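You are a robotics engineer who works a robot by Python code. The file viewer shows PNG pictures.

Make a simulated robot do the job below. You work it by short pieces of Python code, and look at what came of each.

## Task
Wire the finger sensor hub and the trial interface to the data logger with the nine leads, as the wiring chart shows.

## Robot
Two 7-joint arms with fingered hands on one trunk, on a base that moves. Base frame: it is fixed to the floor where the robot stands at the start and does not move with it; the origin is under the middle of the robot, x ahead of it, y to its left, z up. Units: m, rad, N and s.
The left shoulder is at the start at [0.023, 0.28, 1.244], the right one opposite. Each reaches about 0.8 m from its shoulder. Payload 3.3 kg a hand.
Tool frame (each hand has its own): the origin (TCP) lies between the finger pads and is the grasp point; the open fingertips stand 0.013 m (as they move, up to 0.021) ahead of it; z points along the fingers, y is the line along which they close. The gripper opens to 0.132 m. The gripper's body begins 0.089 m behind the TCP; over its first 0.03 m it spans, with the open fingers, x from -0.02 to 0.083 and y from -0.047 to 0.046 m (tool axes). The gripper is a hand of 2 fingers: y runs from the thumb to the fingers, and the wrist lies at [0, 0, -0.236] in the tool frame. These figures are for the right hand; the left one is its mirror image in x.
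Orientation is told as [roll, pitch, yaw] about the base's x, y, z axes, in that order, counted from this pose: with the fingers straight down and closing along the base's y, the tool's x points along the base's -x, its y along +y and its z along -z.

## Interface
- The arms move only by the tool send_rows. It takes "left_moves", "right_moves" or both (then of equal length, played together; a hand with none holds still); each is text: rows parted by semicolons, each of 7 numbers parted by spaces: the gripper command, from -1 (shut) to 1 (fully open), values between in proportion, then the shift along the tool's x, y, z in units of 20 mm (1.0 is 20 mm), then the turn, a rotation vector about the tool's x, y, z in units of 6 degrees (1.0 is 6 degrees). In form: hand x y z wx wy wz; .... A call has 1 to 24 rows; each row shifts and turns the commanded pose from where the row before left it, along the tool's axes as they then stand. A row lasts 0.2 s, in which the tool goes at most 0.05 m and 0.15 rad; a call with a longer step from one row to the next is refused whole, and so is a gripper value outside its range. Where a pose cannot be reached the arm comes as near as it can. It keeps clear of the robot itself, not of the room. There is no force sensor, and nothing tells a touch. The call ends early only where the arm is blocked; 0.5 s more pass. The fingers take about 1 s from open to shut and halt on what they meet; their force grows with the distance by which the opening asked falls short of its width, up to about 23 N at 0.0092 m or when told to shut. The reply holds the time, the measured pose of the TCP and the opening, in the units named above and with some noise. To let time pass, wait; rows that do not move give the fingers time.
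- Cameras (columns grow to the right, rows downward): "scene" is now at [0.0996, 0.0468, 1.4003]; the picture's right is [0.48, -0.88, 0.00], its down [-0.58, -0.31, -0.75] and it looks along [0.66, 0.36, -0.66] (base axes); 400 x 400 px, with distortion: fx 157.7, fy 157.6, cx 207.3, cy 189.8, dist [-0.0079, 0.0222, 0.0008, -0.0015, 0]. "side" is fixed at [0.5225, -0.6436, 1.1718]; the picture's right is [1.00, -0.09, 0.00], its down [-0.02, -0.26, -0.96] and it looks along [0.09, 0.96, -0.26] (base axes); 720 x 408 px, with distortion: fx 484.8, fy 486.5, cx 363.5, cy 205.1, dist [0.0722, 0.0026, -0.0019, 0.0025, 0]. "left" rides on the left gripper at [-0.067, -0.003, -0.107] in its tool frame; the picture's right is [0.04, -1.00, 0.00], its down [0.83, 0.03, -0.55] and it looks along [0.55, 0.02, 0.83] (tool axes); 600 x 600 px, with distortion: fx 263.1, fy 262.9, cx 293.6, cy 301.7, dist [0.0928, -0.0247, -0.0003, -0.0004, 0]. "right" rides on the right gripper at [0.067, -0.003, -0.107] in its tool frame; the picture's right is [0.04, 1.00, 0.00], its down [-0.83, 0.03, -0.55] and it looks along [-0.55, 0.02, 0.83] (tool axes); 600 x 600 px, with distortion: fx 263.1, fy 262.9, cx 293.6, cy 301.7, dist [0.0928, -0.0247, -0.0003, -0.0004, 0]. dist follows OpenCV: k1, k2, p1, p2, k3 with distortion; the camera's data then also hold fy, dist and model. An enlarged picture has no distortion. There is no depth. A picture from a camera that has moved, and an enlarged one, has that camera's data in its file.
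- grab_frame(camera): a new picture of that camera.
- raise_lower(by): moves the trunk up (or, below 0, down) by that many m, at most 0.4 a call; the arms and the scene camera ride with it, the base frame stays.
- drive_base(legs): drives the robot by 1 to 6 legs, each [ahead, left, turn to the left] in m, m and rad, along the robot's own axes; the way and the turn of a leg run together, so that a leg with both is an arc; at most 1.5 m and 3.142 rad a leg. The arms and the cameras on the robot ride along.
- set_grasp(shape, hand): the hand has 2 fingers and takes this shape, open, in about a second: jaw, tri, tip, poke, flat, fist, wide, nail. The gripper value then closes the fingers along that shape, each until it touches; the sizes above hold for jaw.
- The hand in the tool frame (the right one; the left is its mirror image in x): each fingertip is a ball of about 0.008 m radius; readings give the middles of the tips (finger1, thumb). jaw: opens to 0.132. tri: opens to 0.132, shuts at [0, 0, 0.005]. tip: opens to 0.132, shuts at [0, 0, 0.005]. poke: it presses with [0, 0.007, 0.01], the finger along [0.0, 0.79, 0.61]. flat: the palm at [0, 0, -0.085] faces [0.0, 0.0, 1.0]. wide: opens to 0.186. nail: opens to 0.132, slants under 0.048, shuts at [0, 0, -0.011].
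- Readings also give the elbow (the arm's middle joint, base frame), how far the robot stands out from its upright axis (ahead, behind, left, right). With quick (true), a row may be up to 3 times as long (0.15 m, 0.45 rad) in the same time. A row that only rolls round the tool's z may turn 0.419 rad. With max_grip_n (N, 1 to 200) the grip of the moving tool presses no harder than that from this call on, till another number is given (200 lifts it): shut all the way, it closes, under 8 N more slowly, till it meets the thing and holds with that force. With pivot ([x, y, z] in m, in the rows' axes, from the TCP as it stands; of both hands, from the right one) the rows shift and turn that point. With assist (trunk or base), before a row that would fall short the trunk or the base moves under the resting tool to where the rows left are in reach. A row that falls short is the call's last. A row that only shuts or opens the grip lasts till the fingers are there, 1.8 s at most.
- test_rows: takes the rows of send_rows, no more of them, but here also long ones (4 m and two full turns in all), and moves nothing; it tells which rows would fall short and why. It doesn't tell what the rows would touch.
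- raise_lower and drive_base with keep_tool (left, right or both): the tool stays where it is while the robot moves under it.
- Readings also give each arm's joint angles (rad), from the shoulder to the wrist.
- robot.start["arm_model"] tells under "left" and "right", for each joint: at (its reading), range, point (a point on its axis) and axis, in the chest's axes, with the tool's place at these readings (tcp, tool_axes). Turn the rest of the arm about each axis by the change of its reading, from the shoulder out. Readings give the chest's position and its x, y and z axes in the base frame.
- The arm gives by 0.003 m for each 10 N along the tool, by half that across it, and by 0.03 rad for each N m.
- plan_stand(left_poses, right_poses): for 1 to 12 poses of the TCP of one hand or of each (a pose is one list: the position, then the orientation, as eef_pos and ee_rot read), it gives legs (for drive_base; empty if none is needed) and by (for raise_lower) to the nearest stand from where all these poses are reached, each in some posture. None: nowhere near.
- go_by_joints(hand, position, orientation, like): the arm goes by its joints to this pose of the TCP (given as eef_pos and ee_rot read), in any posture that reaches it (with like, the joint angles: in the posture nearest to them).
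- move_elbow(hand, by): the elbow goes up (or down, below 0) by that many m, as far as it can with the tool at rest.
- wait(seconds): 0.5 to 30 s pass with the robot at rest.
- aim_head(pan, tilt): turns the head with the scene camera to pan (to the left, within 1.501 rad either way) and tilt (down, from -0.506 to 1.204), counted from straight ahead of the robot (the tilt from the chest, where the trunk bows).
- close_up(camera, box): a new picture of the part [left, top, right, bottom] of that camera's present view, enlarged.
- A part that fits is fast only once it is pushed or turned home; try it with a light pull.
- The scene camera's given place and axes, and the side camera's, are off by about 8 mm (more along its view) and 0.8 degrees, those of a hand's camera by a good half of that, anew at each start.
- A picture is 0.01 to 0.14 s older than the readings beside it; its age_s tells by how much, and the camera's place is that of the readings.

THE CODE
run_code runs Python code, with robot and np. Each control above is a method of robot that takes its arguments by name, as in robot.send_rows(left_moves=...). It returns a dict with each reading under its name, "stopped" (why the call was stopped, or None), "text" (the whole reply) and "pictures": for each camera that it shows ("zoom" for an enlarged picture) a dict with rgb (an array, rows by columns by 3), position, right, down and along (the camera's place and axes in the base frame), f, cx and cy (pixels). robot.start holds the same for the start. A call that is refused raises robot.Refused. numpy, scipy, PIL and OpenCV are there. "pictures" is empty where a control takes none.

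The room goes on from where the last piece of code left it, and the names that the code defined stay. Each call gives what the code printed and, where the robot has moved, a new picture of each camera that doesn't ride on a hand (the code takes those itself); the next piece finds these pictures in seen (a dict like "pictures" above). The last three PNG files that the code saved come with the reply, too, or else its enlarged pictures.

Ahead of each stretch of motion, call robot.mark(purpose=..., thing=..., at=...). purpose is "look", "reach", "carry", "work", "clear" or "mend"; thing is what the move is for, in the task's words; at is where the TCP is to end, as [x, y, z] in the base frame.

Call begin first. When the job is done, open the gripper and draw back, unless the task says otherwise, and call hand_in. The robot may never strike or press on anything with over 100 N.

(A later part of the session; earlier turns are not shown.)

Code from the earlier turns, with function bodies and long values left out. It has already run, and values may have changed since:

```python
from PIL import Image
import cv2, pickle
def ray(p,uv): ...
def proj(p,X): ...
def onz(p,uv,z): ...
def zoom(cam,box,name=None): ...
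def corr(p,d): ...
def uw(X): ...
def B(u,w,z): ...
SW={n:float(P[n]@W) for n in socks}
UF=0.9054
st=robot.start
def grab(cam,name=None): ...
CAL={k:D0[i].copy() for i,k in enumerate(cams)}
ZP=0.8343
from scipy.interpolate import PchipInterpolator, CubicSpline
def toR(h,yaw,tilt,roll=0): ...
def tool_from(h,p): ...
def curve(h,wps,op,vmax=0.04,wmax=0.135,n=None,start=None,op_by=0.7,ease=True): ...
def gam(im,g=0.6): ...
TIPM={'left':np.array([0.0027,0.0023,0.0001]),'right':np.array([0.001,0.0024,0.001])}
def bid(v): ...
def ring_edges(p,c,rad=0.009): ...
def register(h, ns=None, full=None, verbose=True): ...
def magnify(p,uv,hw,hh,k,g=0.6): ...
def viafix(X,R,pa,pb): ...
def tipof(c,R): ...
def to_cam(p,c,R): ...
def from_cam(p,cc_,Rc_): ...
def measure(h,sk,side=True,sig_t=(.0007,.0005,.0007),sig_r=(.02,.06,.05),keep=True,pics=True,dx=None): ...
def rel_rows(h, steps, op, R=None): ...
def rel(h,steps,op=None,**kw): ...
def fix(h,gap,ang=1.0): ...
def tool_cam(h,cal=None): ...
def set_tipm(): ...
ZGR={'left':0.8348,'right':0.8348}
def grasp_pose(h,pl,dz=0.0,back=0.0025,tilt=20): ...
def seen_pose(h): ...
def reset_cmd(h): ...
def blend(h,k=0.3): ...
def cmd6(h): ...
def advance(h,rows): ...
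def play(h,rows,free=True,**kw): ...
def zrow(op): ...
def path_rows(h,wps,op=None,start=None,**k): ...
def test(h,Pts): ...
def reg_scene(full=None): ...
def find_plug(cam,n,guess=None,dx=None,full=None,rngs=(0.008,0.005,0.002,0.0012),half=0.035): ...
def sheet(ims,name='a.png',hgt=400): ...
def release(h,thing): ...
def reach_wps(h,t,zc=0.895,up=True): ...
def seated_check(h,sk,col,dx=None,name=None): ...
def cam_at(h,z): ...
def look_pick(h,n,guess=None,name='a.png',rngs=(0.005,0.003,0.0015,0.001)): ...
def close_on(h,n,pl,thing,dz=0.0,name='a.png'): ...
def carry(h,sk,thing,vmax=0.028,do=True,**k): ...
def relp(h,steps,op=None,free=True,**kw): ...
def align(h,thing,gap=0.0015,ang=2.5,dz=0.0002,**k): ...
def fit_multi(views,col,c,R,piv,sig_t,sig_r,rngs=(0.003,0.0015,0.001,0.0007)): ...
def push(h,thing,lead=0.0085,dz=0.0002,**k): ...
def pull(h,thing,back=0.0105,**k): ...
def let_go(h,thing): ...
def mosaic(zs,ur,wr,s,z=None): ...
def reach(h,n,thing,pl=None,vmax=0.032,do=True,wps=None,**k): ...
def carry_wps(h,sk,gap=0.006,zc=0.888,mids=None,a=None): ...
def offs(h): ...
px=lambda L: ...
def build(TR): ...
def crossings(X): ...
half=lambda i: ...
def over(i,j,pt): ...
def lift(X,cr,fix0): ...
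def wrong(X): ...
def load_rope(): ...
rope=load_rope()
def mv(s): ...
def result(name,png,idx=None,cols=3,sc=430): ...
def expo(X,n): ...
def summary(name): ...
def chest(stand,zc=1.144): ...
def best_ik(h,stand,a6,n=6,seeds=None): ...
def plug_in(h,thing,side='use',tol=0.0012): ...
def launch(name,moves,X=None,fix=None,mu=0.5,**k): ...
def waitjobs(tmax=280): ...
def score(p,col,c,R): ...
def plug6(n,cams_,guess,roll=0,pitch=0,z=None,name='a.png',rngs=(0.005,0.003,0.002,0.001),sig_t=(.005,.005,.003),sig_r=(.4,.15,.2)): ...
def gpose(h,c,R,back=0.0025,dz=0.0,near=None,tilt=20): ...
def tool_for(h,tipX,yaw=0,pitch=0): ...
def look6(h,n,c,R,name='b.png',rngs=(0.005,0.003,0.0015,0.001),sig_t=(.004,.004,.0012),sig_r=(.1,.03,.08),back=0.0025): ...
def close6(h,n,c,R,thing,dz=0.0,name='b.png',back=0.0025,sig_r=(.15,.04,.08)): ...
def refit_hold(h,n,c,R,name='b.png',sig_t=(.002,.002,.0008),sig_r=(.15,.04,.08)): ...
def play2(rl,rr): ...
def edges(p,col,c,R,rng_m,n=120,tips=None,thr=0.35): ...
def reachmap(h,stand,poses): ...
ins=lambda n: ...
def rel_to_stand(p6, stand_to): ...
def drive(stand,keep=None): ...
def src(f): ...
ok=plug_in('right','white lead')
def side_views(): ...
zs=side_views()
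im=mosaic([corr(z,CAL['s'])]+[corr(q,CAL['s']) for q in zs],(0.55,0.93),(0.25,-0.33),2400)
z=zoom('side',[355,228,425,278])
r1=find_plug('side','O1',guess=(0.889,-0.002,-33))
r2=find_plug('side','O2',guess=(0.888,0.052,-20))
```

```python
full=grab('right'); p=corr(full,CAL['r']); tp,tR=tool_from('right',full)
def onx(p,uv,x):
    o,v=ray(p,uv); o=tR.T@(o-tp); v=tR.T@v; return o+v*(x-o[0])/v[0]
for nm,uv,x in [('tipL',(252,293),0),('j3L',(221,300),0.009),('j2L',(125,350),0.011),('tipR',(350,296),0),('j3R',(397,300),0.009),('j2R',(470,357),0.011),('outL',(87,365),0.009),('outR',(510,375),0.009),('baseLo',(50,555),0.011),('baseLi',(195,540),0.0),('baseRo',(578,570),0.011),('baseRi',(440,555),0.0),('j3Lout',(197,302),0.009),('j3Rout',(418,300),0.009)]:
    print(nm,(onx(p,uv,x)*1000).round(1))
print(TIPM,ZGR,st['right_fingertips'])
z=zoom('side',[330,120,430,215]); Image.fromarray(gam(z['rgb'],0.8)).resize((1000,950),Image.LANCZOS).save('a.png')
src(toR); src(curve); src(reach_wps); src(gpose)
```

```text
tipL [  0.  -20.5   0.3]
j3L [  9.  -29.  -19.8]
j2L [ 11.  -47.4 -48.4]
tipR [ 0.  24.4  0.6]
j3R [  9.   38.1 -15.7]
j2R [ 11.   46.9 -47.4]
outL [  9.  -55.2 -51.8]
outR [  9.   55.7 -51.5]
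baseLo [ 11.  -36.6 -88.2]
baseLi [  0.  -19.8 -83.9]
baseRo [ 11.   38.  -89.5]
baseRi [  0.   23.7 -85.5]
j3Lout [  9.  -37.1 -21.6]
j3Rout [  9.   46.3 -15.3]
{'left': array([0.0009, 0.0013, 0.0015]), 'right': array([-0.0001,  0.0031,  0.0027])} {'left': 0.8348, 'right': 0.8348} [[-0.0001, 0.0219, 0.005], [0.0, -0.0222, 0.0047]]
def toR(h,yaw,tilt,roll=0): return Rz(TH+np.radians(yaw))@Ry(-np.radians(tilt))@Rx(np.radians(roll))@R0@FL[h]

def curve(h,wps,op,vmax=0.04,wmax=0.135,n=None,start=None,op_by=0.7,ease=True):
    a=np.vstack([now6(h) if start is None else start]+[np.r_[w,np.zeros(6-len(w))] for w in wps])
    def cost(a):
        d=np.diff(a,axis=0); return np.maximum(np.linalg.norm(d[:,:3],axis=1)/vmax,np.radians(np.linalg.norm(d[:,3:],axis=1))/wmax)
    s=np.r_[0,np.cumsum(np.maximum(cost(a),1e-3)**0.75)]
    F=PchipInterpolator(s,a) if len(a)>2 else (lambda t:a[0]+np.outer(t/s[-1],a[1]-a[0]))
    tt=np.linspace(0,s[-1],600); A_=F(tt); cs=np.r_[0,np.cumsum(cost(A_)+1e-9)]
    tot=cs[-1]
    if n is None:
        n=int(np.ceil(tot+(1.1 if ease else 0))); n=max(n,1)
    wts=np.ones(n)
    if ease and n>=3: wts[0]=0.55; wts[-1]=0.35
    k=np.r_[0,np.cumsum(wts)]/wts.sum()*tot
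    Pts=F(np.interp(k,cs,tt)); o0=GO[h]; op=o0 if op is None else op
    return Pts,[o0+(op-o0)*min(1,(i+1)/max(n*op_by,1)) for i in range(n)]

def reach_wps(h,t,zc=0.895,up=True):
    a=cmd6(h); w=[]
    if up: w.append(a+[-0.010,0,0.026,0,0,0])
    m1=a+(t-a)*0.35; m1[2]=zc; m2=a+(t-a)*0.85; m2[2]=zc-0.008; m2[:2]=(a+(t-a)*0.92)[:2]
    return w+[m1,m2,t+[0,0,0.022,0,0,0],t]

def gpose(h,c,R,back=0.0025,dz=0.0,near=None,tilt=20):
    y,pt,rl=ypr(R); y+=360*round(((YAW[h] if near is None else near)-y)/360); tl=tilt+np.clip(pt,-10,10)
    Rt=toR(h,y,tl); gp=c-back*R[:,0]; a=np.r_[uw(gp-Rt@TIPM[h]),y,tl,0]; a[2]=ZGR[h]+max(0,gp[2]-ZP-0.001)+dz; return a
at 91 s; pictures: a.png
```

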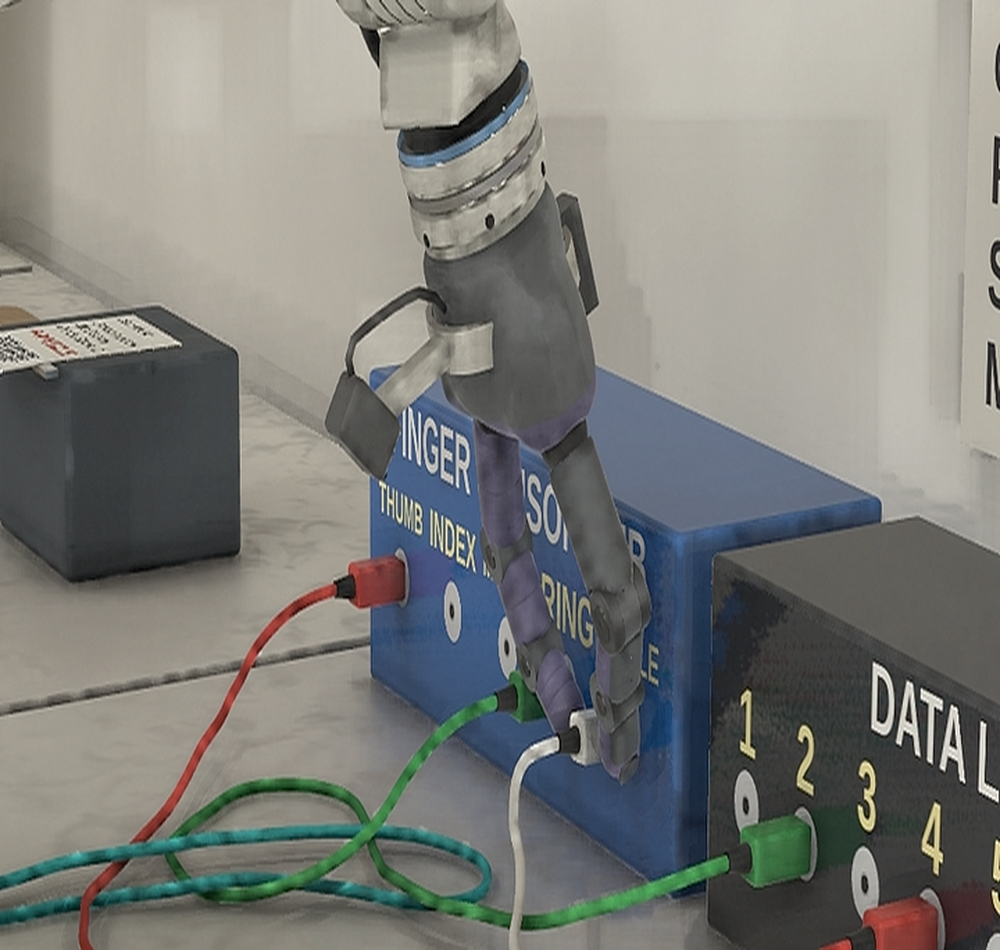

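```python
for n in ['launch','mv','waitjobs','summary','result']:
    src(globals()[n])
import os,glob
print(os.getcwd(),sorted(os.listdir('.'))[:200], os.cpu_count())
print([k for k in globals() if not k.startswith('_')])
```

```text
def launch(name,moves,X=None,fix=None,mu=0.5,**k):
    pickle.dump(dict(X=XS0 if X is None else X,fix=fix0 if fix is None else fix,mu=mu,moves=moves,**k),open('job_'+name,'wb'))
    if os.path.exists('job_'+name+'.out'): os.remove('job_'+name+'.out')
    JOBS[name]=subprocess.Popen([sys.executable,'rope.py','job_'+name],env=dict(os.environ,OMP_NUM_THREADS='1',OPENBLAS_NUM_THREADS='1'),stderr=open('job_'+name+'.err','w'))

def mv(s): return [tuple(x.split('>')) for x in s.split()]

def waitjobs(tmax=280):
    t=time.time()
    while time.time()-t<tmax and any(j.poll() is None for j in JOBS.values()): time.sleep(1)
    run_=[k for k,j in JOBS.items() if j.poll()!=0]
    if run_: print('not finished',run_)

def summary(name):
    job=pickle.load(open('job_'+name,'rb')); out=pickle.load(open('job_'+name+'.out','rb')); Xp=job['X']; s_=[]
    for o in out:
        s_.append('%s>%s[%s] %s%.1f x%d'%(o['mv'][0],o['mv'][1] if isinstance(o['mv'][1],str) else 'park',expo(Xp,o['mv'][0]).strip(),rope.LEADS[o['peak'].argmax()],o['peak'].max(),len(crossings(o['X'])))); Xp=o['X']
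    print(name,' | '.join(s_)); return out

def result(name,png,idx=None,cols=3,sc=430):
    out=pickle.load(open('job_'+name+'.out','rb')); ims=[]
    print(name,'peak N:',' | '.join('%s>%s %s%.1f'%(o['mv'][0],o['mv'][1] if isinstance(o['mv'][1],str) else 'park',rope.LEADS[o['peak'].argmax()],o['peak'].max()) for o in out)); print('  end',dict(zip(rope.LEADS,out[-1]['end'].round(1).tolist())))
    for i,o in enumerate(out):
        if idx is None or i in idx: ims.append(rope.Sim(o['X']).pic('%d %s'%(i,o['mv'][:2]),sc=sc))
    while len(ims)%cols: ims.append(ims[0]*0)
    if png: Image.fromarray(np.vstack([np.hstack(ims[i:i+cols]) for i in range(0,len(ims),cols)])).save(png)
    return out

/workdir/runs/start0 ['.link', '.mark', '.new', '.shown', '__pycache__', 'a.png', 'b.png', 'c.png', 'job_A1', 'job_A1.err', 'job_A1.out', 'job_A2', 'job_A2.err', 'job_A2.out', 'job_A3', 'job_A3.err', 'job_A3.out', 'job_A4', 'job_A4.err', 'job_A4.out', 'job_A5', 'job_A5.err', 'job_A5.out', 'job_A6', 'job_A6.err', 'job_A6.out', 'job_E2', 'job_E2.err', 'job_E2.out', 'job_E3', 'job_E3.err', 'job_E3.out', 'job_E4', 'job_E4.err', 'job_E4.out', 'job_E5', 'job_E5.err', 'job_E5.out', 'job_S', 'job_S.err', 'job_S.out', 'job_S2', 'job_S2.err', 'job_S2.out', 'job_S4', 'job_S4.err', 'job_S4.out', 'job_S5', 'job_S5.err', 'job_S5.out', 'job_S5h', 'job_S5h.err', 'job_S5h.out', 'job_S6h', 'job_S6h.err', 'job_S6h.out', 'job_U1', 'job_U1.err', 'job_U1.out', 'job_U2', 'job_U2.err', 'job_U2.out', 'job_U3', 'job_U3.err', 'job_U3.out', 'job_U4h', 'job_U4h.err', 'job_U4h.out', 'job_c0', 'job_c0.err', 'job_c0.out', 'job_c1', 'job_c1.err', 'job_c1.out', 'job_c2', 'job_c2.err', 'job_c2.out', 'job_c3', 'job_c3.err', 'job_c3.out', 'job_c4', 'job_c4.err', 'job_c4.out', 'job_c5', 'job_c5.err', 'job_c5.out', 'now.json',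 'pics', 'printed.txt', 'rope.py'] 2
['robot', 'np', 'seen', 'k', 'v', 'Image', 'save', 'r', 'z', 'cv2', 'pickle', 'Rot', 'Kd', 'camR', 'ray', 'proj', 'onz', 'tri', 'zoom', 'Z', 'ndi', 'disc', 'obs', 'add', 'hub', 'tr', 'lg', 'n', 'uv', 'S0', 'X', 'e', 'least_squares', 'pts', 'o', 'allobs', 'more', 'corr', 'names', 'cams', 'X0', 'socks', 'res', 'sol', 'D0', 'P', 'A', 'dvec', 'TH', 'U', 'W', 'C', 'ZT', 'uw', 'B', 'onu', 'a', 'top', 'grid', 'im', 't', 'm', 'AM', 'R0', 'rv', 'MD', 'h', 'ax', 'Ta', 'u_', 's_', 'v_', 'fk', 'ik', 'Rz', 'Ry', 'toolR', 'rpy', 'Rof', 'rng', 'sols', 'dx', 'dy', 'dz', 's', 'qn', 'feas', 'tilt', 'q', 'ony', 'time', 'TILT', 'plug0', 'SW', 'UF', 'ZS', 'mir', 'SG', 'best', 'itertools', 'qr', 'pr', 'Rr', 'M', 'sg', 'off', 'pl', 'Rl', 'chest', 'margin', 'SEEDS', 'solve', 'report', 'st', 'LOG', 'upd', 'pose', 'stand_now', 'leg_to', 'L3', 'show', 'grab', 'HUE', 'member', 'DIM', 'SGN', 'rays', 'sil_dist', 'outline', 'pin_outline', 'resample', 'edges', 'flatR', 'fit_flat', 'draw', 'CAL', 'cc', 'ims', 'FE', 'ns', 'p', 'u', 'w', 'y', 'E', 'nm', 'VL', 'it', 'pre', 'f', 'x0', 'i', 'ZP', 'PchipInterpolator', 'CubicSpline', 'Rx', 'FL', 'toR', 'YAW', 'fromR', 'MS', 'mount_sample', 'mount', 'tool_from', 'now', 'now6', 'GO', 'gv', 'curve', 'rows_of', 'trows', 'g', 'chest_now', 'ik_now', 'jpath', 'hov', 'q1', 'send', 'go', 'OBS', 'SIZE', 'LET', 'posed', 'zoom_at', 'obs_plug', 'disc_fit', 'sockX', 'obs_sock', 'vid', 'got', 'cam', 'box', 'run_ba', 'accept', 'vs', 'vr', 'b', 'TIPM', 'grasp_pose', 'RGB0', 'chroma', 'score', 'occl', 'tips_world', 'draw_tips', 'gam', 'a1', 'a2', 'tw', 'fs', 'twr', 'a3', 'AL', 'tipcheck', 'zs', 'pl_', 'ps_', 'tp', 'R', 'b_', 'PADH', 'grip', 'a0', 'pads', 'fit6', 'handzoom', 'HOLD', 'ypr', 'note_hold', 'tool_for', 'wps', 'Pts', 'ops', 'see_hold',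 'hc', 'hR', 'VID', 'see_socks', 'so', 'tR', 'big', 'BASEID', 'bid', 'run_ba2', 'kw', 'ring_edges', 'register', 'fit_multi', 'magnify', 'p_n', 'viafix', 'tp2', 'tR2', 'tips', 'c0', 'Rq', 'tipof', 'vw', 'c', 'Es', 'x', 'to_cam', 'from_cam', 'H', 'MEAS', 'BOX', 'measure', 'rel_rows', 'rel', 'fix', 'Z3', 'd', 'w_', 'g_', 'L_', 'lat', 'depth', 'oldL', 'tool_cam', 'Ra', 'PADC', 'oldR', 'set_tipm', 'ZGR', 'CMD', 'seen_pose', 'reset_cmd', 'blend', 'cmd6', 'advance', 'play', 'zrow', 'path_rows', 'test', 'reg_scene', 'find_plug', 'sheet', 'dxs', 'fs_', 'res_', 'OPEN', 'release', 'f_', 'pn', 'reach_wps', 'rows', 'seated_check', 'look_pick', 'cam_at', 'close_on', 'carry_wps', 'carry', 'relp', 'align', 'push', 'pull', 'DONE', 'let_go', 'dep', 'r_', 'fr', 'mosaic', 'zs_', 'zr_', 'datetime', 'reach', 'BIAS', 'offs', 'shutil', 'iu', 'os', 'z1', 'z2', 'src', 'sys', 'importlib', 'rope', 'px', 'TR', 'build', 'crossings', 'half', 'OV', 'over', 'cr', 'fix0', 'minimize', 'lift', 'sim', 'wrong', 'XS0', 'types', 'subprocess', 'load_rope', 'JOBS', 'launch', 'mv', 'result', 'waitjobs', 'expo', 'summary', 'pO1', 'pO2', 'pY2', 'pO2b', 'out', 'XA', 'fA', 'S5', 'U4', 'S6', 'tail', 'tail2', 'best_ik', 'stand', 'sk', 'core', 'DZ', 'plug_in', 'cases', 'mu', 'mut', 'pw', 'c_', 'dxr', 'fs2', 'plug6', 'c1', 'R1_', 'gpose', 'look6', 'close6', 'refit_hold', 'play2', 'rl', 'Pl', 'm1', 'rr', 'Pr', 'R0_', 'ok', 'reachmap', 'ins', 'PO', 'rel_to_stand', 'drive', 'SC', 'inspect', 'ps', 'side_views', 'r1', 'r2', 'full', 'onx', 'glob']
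at 91 s; pictures: none, as the robot has not moved
```

```python
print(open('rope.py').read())
for n in ['S5','S5h','S6h','U4h','U1','U2','U3']:
    j=pickle.load(open('job_'+n,'rb')); print({k:v for k,v in j.items() if k not in('X','fix','moves')}); summary(n)
_=result('S5h','a.png',cols=4,sc=350)
```

```text
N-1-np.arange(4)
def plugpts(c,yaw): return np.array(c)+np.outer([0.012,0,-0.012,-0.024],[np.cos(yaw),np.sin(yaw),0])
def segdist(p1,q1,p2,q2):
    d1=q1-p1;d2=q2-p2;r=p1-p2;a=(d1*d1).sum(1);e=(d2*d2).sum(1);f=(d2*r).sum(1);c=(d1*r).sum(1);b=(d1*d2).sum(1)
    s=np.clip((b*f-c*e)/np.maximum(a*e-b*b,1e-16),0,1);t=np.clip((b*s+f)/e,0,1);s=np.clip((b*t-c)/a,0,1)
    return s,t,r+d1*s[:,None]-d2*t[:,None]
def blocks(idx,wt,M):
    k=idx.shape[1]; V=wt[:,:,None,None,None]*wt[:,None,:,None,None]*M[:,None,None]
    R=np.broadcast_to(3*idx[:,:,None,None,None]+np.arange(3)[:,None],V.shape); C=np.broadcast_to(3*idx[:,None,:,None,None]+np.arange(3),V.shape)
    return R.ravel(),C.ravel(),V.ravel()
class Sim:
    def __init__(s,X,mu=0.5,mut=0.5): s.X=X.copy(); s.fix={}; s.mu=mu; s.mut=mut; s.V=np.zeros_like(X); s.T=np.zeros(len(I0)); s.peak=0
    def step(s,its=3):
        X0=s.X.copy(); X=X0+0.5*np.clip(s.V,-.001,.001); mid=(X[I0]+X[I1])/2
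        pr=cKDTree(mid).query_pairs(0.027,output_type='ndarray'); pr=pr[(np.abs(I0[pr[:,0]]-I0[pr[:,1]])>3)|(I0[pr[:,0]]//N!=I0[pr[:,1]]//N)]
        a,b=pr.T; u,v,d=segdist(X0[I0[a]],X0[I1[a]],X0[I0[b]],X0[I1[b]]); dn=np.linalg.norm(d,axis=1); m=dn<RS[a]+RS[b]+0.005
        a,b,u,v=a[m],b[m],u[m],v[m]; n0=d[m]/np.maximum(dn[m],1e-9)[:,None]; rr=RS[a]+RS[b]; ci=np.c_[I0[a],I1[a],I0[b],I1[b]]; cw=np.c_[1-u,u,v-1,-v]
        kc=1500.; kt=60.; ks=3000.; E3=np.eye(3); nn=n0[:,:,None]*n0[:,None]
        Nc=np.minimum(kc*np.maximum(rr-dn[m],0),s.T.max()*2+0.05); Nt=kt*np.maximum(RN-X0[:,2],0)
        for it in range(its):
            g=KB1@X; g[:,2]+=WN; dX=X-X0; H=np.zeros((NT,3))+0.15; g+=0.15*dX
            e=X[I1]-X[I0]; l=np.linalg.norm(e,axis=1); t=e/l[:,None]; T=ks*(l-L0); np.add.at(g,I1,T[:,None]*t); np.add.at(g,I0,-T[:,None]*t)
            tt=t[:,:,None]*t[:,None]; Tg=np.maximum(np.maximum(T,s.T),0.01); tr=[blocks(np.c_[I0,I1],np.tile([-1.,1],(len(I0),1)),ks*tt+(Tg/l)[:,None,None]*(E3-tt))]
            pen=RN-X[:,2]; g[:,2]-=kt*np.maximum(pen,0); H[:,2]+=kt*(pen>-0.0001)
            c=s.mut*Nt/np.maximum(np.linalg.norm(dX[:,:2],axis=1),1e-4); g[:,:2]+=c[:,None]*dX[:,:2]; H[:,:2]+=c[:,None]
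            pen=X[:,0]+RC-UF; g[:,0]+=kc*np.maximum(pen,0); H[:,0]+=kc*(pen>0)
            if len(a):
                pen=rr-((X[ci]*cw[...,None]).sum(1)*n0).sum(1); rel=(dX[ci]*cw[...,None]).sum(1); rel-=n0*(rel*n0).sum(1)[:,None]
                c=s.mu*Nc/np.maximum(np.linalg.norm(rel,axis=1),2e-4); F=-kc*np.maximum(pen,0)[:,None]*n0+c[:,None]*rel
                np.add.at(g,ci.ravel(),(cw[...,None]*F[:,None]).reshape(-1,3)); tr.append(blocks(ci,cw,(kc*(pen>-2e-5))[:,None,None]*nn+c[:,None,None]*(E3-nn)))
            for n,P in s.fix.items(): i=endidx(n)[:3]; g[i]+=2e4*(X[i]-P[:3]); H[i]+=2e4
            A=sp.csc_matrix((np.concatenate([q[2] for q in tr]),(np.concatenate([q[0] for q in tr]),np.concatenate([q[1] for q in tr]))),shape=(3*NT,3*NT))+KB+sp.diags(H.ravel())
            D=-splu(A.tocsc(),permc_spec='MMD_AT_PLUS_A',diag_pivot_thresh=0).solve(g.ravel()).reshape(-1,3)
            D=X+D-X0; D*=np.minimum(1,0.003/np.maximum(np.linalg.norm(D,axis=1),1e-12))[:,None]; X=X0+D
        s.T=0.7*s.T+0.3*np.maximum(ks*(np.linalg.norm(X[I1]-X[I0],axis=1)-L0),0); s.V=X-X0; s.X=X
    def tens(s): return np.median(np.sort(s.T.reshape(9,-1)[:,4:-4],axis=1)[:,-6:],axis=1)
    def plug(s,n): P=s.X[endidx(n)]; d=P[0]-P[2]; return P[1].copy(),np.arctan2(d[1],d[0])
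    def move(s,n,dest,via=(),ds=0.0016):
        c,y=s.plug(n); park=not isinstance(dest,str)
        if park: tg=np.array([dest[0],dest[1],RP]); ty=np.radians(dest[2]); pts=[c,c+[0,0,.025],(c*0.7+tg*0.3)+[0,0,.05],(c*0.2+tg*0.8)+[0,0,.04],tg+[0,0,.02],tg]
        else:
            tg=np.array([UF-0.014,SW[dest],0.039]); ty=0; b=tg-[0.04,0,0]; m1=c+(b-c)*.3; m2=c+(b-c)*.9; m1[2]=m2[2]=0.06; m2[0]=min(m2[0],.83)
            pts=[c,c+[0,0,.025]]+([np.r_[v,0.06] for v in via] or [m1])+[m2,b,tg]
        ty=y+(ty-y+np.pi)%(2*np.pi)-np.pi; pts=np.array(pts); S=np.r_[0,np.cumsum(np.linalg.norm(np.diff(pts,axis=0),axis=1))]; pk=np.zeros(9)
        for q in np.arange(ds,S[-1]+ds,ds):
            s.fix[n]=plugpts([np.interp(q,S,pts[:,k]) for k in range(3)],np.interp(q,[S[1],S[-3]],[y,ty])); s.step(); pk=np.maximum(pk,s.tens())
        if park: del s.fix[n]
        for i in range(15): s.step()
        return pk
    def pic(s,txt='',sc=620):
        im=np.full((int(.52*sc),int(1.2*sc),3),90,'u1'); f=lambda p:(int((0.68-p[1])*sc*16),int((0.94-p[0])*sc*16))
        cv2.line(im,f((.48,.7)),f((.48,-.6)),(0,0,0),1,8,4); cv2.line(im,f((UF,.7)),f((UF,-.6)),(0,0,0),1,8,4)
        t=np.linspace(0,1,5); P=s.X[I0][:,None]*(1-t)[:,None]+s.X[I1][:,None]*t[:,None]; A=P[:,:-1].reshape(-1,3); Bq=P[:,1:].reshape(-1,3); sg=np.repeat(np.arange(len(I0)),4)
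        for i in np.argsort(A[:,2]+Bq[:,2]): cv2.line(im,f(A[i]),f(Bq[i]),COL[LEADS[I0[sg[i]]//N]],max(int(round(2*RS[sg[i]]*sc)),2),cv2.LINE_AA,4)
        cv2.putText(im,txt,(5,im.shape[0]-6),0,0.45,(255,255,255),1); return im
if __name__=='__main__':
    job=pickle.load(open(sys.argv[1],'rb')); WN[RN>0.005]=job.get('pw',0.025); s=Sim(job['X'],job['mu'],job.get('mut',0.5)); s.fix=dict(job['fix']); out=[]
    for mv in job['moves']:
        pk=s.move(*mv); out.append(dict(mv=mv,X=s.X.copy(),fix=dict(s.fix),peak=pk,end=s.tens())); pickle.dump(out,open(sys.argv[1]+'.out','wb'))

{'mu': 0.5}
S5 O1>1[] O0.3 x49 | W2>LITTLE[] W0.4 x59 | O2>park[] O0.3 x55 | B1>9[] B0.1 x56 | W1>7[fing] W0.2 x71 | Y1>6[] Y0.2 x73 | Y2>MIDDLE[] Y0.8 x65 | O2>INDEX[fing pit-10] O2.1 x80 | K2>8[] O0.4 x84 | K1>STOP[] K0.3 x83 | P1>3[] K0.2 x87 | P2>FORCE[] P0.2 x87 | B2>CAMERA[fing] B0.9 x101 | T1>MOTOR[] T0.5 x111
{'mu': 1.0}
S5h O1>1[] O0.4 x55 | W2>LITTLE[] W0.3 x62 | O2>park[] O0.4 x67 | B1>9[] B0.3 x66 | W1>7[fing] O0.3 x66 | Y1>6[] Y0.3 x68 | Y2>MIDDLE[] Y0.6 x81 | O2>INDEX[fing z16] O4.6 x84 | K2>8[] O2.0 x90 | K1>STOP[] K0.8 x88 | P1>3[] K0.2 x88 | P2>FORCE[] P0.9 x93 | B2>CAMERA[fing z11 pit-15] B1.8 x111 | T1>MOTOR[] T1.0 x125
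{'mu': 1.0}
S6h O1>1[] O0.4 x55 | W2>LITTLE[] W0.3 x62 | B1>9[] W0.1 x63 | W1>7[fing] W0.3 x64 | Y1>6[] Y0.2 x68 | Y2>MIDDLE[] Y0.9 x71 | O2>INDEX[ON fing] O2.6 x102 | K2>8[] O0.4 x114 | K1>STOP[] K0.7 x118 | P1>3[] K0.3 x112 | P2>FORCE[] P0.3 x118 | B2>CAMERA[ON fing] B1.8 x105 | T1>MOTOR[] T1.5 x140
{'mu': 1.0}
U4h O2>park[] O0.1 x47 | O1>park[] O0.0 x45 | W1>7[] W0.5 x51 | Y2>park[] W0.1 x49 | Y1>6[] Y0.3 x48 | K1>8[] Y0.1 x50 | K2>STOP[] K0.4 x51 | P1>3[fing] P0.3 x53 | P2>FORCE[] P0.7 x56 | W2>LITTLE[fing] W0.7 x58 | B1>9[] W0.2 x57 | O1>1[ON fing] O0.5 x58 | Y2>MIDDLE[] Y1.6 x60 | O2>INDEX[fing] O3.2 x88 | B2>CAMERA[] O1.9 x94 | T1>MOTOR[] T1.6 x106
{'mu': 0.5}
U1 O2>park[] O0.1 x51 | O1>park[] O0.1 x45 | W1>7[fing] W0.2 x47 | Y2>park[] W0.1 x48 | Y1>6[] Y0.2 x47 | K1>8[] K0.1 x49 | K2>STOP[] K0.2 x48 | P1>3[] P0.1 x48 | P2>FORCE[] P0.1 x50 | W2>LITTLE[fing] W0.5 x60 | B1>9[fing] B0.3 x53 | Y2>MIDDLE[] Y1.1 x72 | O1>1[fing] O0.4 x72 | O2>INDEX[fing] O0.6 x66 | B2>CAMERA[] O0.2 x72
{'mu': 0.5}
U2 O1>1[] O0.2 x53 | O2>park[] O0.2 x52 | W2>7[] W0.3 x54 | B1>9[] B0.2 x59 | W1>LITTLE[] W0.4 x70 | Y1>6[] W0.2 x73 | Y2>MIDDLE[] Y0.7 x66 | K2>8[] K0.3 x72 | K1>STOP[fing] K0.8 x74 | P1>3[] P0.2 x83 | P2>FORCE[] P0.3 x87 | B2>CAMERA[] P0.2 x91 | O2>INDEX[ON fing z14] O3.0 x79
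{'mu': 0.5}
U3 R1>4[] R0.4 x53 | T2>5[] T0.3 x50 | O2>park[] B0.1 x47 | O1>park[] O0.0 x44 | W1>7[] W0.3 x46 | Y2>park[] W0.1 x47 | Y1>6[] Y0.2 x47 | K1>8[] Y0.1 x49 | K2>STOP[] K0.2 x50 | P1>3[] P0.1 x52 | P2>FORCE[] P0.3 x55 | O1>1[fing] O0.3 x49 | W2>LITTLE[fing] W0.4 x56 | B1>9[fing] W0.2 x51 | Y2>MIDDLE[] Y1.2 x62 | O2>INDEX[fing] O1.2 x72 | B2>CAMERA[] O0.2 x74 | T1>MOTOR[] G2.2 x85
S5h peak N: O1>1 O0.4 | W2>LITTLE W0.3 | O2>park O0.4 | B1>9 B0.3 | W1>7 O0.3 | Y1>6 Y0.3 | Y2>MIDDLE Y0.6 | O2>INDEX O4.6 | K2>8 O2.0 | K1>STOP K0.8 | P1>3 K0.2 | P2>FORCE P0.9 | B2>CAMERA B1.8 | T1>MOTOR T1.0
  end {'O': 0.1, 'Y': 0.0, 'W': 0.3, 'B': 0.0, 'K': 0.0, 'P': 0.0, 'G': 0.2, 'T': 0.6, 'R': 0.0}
at 91 s; pictures: a.png
```

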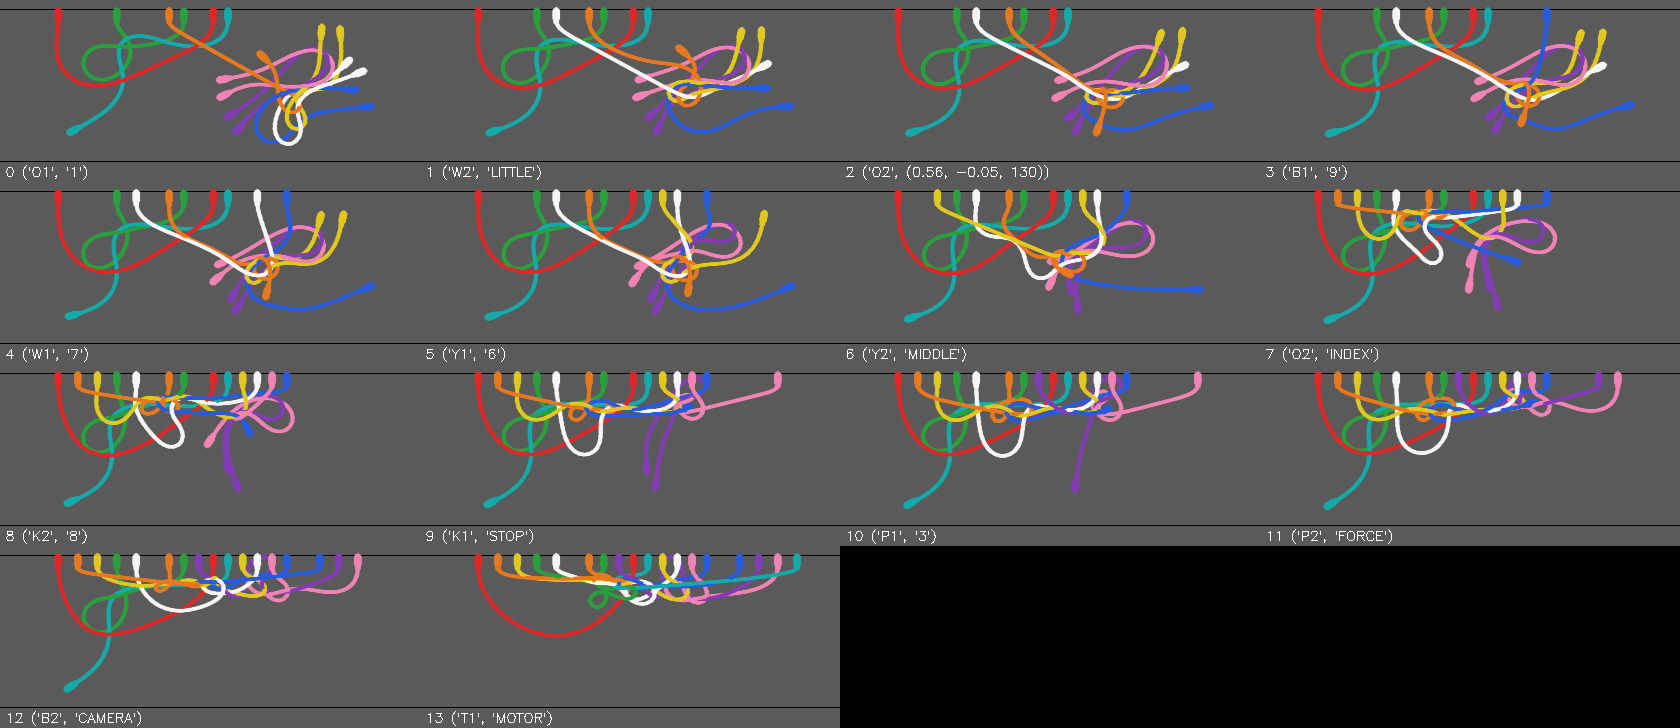

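```python
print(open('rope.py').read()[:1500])
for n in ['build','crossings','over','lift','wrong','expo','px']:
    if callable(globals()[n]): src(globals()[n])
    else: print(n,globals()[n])
ZA=zoom('side',[310,200,550,320]); print(ZA['rgb'].shape)
z=zoom('side',[415,250,500,298]); Image.fromarray(gam(z['rgb'],0.8)).resize((1400,int(1400*z['rgb'].shape[0]/z['rgb'].shape[1])),Image.LANCZOS).save('a.png')
z=zoom('side',[318,222,398,267]); Image.fromarray(gam(z['rgb'],0.8)).resize((1400,int(1400*z['rgb'].shape[0]/z['rgb'].shape[1])),Image.LANCZOS).save('b.png')
z=zoom('side',[235,170,435,260]); Image.fromarray(gam(z['rgb'],0.8)).resize((1400,int(1400*z['rgb'].shape[0]/z['rgb'].shape[1])),Image.LANCZOS).save('c.png')
```

```text
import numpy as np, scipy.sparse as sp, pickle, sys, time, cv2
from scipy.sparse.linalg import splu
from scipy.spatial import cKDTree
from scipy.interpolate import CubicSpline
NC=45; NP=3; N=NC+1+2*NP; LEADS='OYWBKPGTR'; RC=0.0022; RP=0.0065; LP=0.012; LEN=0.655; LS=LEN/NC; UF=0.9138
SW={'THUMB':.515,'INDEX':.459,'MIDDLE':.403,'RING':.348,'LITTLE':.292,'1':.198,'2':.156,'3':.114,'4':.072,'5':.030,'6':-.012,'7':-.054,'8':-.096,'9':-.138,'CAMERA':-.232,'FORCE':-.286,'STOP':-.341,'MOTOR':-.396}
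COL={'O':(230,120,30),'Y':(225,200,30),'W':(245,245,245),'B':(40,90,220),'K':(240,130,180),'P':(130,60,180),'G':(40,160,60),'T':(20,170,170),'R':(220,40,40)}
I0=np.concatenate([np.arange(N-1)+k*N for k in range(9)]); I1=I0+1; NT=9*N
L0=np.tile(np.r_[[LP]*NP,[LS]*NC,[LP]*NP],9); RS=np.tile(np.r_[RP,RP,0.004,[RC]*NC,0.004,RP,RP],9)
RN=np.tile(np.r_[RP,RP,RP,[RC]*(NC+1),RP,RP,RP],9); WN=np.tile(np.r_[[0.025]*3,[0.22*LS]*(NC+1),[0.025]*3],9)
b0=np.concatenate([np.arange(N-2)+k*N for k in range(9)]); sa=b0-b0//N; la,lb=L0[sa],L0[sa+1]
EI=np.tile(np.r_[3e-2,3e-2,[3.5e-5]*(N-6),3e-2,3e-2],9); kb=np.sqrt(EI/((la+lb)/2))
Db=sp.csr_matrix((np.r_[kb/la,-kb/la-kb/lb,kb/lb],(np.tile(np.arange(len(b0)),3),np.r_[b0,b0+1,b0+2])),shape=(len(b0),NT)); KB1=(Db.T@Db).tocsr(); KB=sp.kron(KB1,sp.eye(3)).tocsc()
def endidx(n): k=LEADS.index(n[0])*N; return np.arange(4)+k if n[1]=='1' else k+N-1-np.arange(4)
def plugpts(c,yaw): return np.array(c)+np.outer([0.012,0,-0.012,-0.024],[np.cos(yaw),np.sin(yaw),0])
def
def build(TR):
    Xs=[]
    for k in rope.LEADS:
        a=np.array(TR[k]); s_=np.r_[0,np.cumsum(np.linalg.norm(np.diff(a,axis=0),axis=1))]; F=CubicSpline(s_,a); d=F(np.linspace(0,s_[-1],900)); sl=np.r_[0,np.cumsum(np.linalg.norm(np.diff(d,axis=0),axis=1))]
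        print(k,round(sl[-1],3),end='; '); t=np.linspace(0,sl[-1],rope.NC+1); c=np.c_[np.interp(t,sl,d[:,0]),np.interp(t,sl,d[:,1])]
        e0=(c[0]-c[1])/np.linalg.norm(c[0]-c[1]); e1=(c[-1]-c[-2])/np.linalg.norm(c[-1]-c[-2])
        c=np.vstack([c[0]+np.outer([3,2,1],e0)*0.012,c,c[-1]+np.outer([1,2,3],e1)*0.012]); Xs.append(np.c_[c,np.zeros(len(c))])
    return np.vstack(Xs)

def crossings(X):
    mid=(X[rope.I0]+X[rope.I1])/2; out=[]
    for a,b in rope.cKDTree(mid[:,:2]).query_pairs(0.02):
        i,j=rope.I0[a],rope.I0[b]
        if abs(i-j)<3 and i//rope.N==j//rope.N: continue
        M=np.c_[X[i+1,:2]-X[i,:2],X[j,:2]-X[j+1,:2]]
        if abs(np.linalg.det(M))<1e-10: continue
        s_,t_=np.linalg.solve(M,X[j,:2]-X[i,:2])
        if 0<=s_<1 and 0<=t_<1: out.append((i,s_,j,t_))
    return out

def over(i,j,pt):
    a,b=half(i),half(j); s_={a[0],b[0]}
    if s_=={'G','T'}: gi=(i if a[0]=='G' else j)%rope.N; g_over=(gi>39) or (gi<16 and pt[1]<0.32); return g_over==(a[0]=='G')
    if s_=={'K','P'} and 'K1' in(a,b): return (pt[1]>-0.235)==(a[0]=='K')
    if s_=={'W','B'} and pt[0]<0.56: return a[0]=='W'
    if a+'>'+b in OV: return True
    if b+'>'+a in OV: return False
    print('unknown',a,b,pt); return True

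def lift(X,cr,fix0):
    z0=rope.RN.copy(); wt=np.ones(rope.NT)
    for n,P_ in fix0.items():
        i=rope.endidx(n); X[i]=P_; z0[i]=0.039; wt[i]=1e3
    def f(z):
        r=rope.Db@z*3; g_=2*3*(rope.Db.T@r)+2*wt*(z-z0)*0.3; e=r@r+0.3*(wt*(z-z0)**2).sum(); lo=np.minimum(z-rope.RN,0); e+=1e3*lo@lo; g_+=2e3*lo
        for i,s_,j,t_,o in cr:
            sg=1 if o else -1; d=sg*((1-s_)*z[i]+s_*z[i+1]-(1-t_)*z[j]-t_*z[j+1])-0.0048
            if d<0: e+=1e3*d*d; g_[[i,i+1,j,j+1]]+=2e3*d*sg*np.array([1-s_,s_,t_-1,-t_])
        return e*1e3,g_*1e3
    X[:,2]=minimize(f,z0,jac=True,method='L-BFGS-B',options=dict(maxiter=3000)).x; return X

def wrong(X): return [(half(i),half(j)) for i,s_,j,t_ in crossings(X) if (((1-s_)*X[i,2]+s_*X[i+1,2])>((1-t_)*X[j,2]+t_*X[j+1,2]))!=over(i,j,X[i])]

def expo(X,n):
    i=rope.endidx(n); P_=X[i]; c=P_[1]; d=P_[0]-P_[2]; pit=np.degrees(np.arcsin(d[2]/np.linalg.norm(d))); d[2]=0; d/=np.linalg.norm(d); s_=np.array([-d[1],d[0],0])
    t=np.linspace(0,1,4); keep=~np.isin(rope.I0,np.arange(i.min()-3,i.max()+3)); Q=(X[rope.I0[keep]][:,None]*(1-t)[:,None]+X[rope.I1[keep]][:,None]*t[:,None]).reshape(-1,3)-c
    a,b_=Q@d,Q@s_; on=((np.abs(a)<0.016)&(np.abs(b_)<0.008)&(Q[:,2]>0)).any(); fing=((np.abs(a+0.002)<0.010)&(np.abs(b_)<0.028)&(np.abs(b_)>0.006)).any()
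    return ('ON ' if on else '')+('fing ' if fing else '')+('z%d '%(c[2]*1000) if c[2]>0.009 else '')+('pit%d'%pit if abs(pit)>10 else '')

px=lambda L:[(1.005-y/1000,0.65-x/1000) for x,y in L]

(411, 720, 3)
at 91 s; pictures: a.png, b.png, c.png
```

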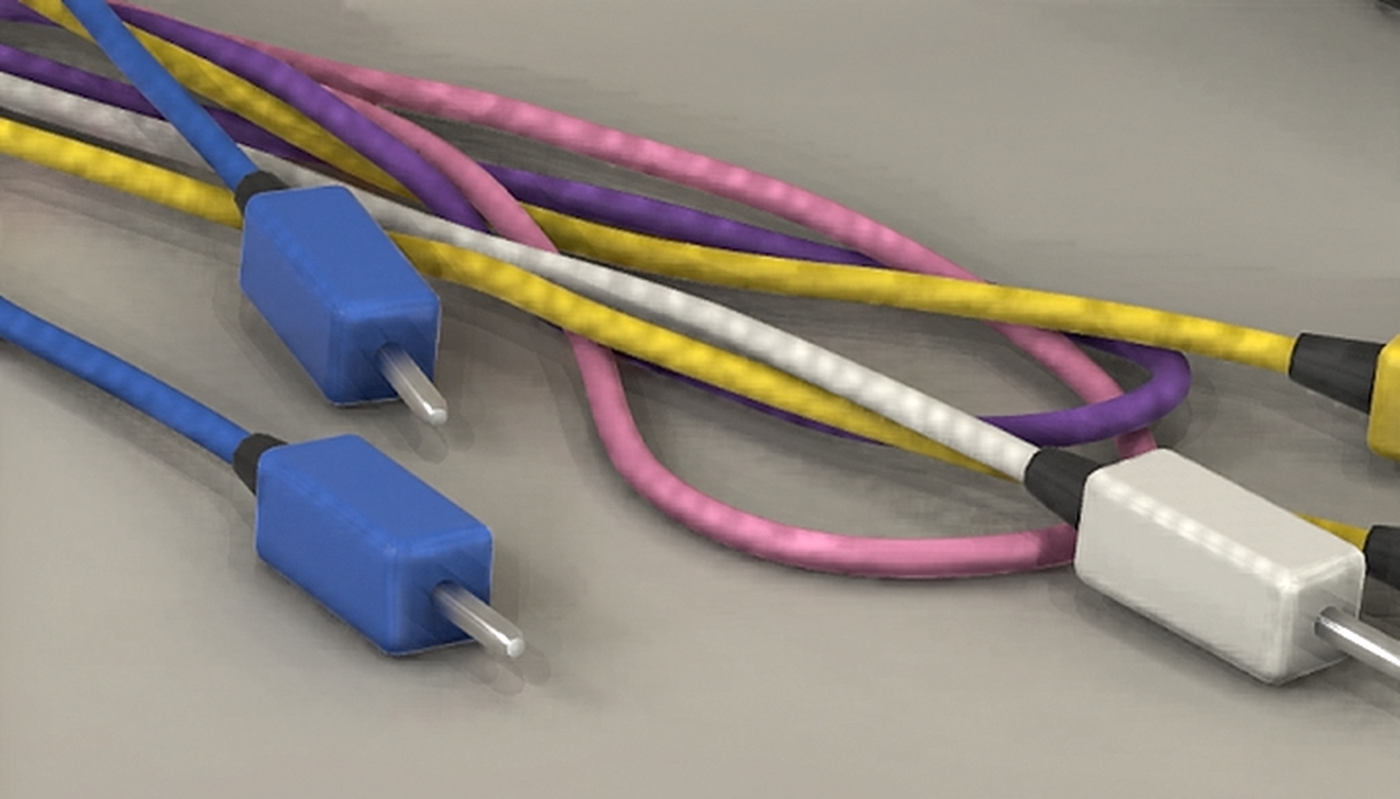

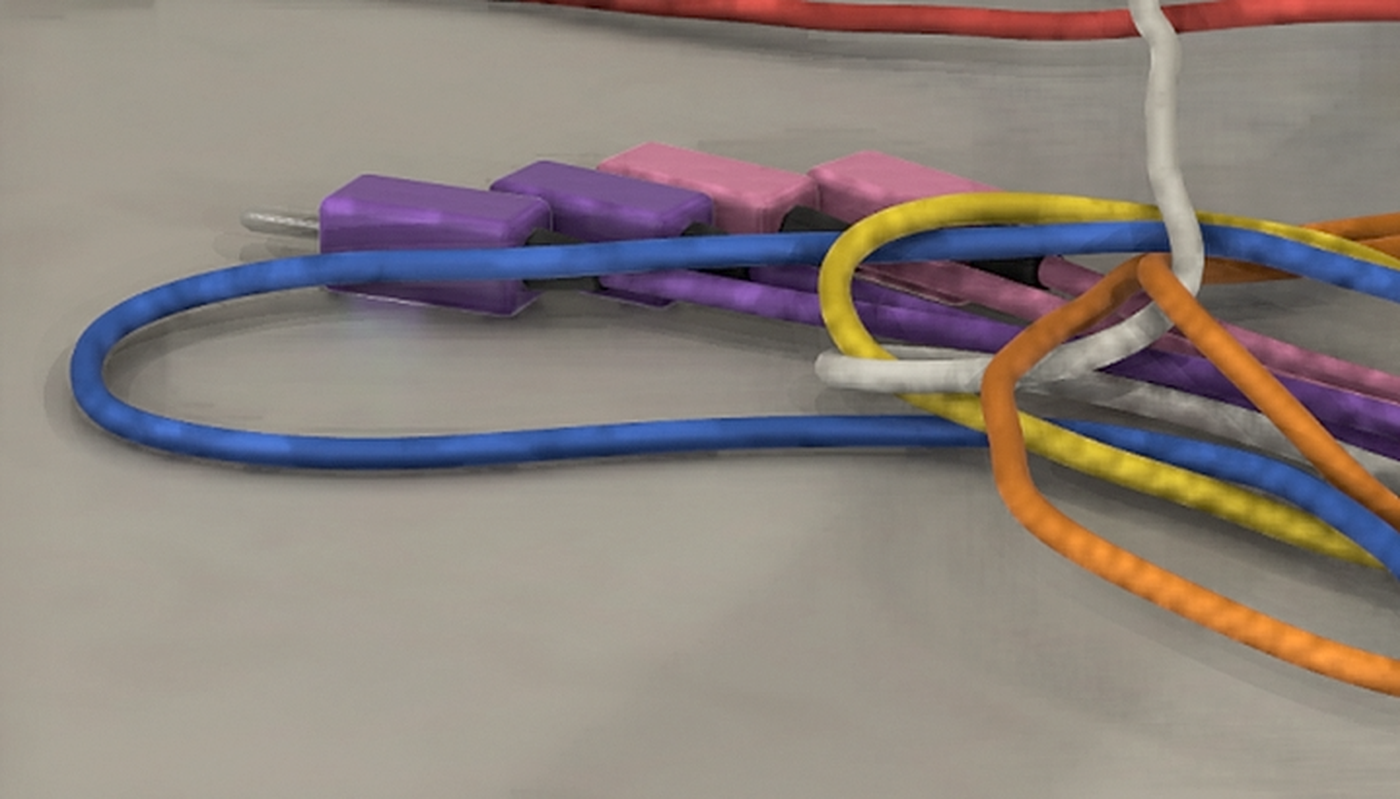

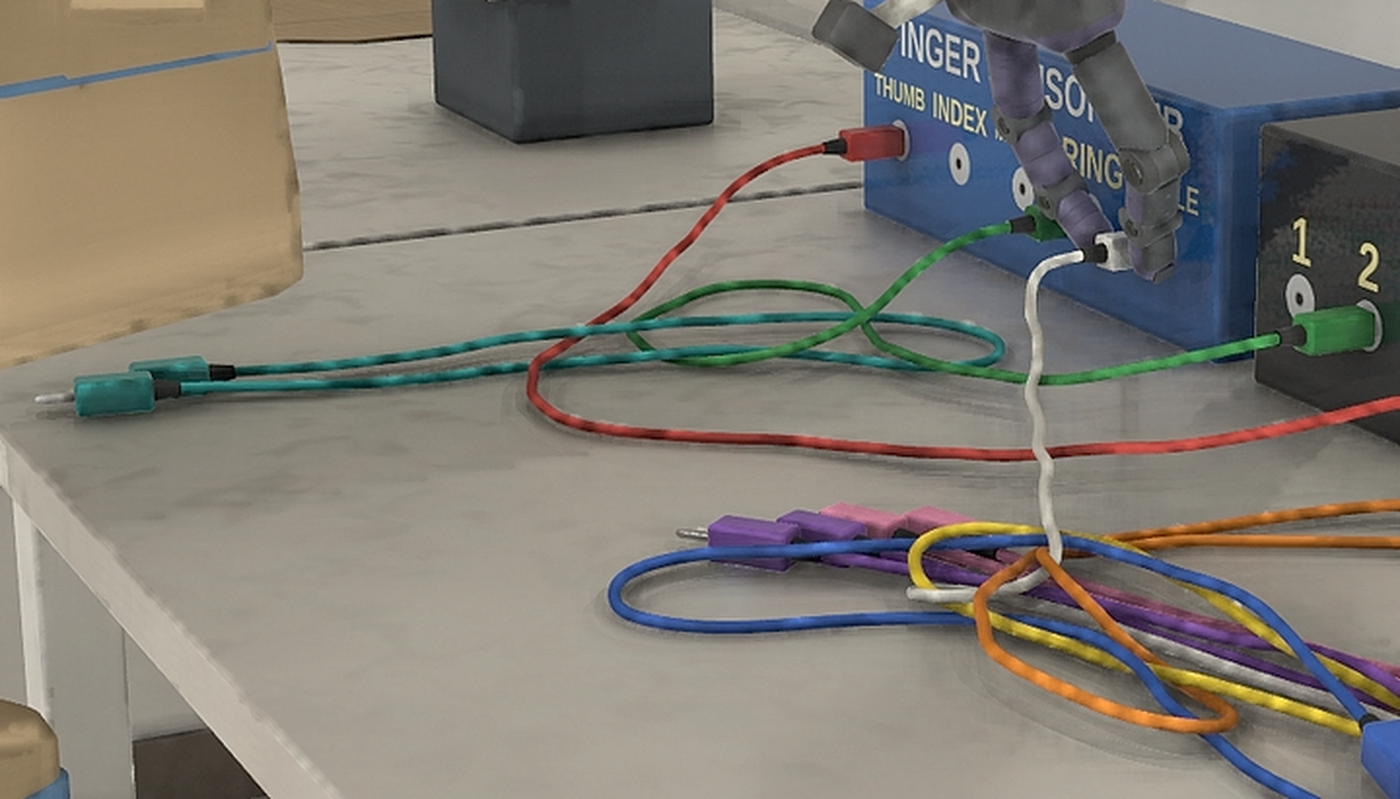

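```python
pA=corr(ZA,CAL['s']); ZTB=ZP-0.0065
T3={
'O':[(868,268,6.5),(750,264,6),(640,262,7),(560,263,9),(510,268,10),(470,272,13),(448,272,20),(462,292,21),(500,332,13),(545,367,6),(575,392,2.3),(603,403,4),(613,415,7),(595,425,9),(540,422,10),(480,400,12),(425,372,15),(398,345,18),(395,315,20),(410,295,20),(438,280,15),(470,275,10),(520,262,12),(570,255,10),(660,240,7.5),(762,231,6.5)],
'Y':[(1107,480,6.5),(1030,466,8),(950,455,7),(870,442,5),(810,428,3.5),(750,400,6.5),(690,368,7.5),(640,335,14),(590,303,17),(530,273,18),(470,256,20),(410,250,23),(365,255,25),(342,272,23),(345,297,14),(365,315,9),(400,335,7),(470,360,3),(545,380,2.5),(600,392,7),(700,418,5),(780,443,5),(850,466,7),(930,495,7),(1000,518,7),(1070,536,6),(1133,549,6.5)],
'W':[(1008,518,7.5),(930,482,11),(850,450,9.5),(780,428,7),(700,402,3),(620,378,2.3),(540,352,2.3),(450,322,2.3),(400,307,3),(350,303,5),(333,307,9),(345,310,15),(385,310,15),(430,302,14),(455,285,17),(459,262,26),(448,215,28),(441,150,30),(438,90,33),(445,38,36),(470,18,38)],
'B':[(722,415,10),(690,375,15),(650,332,21),(600,298,23),(540,275,23),(480,262,22),(420,262,20),(350,266,17),(270,271,14),(190,273,11),(120,281,7),(82,300,5),(80,322,3),(120,336,2.3),(200,337,2.3),(300,331,2.3),(380,329,2.3),(440,336,2.3),(500,352,6),(545,378,8),(570,408,3.5),(610,445,2.3),(665,483,4),(720,512,6.5)],
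'P':[(262,272,6.5),(330,285,6),(400,297,6),(470,312,7),(560,332,7),(650,348,11),(700,360,13),(750,382,12),(800,420,6.5),(840,455,2.3),(900,492,2.3),(960,505,2.3),(1020,505,6),(1058,496,6),(1058,482,3),(1010,467,2.3),(930,438,2.3),(830,414,2.3),(740,392,2.3),(640,365,2.3),(540,338,2.3),(440,305,2.3),(370,283,4),(315,266,6.5)],
'K':[(350,262,6.5),(420,285,6),(500,310,7),(600,335,8),(690,358,9),(760,385,10),(820,425,7),(848,470,2.3),(860,515,2.3),(900,545,2.3),(970,553,2.3),(1035,545,2.3),(1048,520,2.3),(1035,490,2.3),(1000,462,5),(940,430,3),(870,403,2.3),(780,380,2.3),(680,355,2.3),(580,325,2.3),(490,297,3),(412,273,6.5)]}
XU=pickle.load(open('job_U3.out','rb'))[0]; XN=XU['X'].copy(); fixN=dict(XU['fix']); print(fixN.keys())
for k_,L in T3.items():
    a=np.array([uw(onz(pA,(x/2,y/2),ZTB+z_/1000))-[0,0,ZTB] for x,y,z_ in L])
    if k_=='W': a=np.vstack([a[:-1],[UF-0.038,SW['LITTLE'],0.039]])
    s_=np.r_[0,np.cumsum(np.linalg.norm(np.diff(a,axis=0),axis=1))]; d=PchipInterpolator(s_,a)(np.linspace(0,s_[-1],900)); sl=np.r_[0,np.cumsum(np.linalg.norm(np.diff(d,axis=0),axis=1))]
    t=np.linspace(0,sl[-1],rope.NC+1); c=np.c_[[np.interp(t,sl,d[:,i]) for i in range(3)]].T; print(k_,round(sl[-1],3),a[0].round(3),a[-1].round(3))
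    e0=(c[0]-c[1])*[1,1,0]; e1=(c[-1]-c[-2])*[1,1,0]; e0/=np.linalg.norm(e0); e1/=np.linalg.norm(e1)
    i=rope.LEADS.index(k_)*rope.N; XN[i:i+rope.N]=np.vstack([c[0]+np.outer([3,2,1],e0)*0.012,c,c[-1]+np.outer([1,2,3],e1)*0.012])
fixN['W2']=rope.plugpts([UF-0.014,SW['LITTLE'],0.039],0); XN[rope.endidx('W2')]=fixN['W2']
def side_pic(X,p=pA,sc=2):
    im=np.full((411*sc,720*sc,3),120,'u1'); t=np.linspace(0,1,5); P_=X[rope.I0][:,None]*(1-t)[:,None]+X[rope.I1][:,None]*t[:,None]; A_=P_[:,:-1].reshape(-1,3); Bq=P_[:,1:].reshape(-1,3); sg=np.repeat(np.arange(len(rope.I0)),4)
    Aw=np.array([B(a[0],a[1],a[2]+ZTB) for a in A_]); Bw=np.array([B(a[0],a[1],a[2]+ZTB) for a in Bq]); dep=np.linalg.norm((Aw+Bw)/2-p['position'],axis=1); ua=proj(p,Aw)*sc; ub=proj(p,Bw)*sc
    for i in np.argsort(-dep):
        cv2.line(im,tuple(ua[i].astype(int)),tuple(ub[i].astype(int)),rope.COL[rope.LEADS[rope.I0[sg[i]]//rope.N]],int(2*rope.RS[sg[i]]*p['f']*sc/dep[i]),cv2.LINE_AA)
    return im
s=rope.Sim(XN,1.0,0.4); s.fix=dict(fixN); im0=side_pic(XN)
for i in range(25): s.step()
XN1=s.X.copy(); Image.fromarray(np.vstack([im0[150:650],side_pic(XN1)[150:650]])).save('a.png'); Image.fromarray(rope.Sim(XN1).pic(sc=1200)).save('b.png')
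```

```text
dict_keys(['G1', 'G2', 'R2', 'R1'])
O 0.628 [0.875 0.01  0.006] [0.867 0.064 0.006]
Y 0.626 [ 0.817 -0.18   0.006] [ 0.79  -0.222  0.006]
W 0.68 [ 0.771 -0.19   0.007] [0.876 0.292 0.039]
B 0.618 [ 0.741 -0.091  0.01 ] [ 0.702 -0.146  0.006]
P 0.652 [0.679 0.109 0.006] [0.699 0.106 0.006]
K 0.655 [0.712 0.104 0.006] [0.726 0.083 0.006]
at 91 s; pictures: a.png, b.png
```

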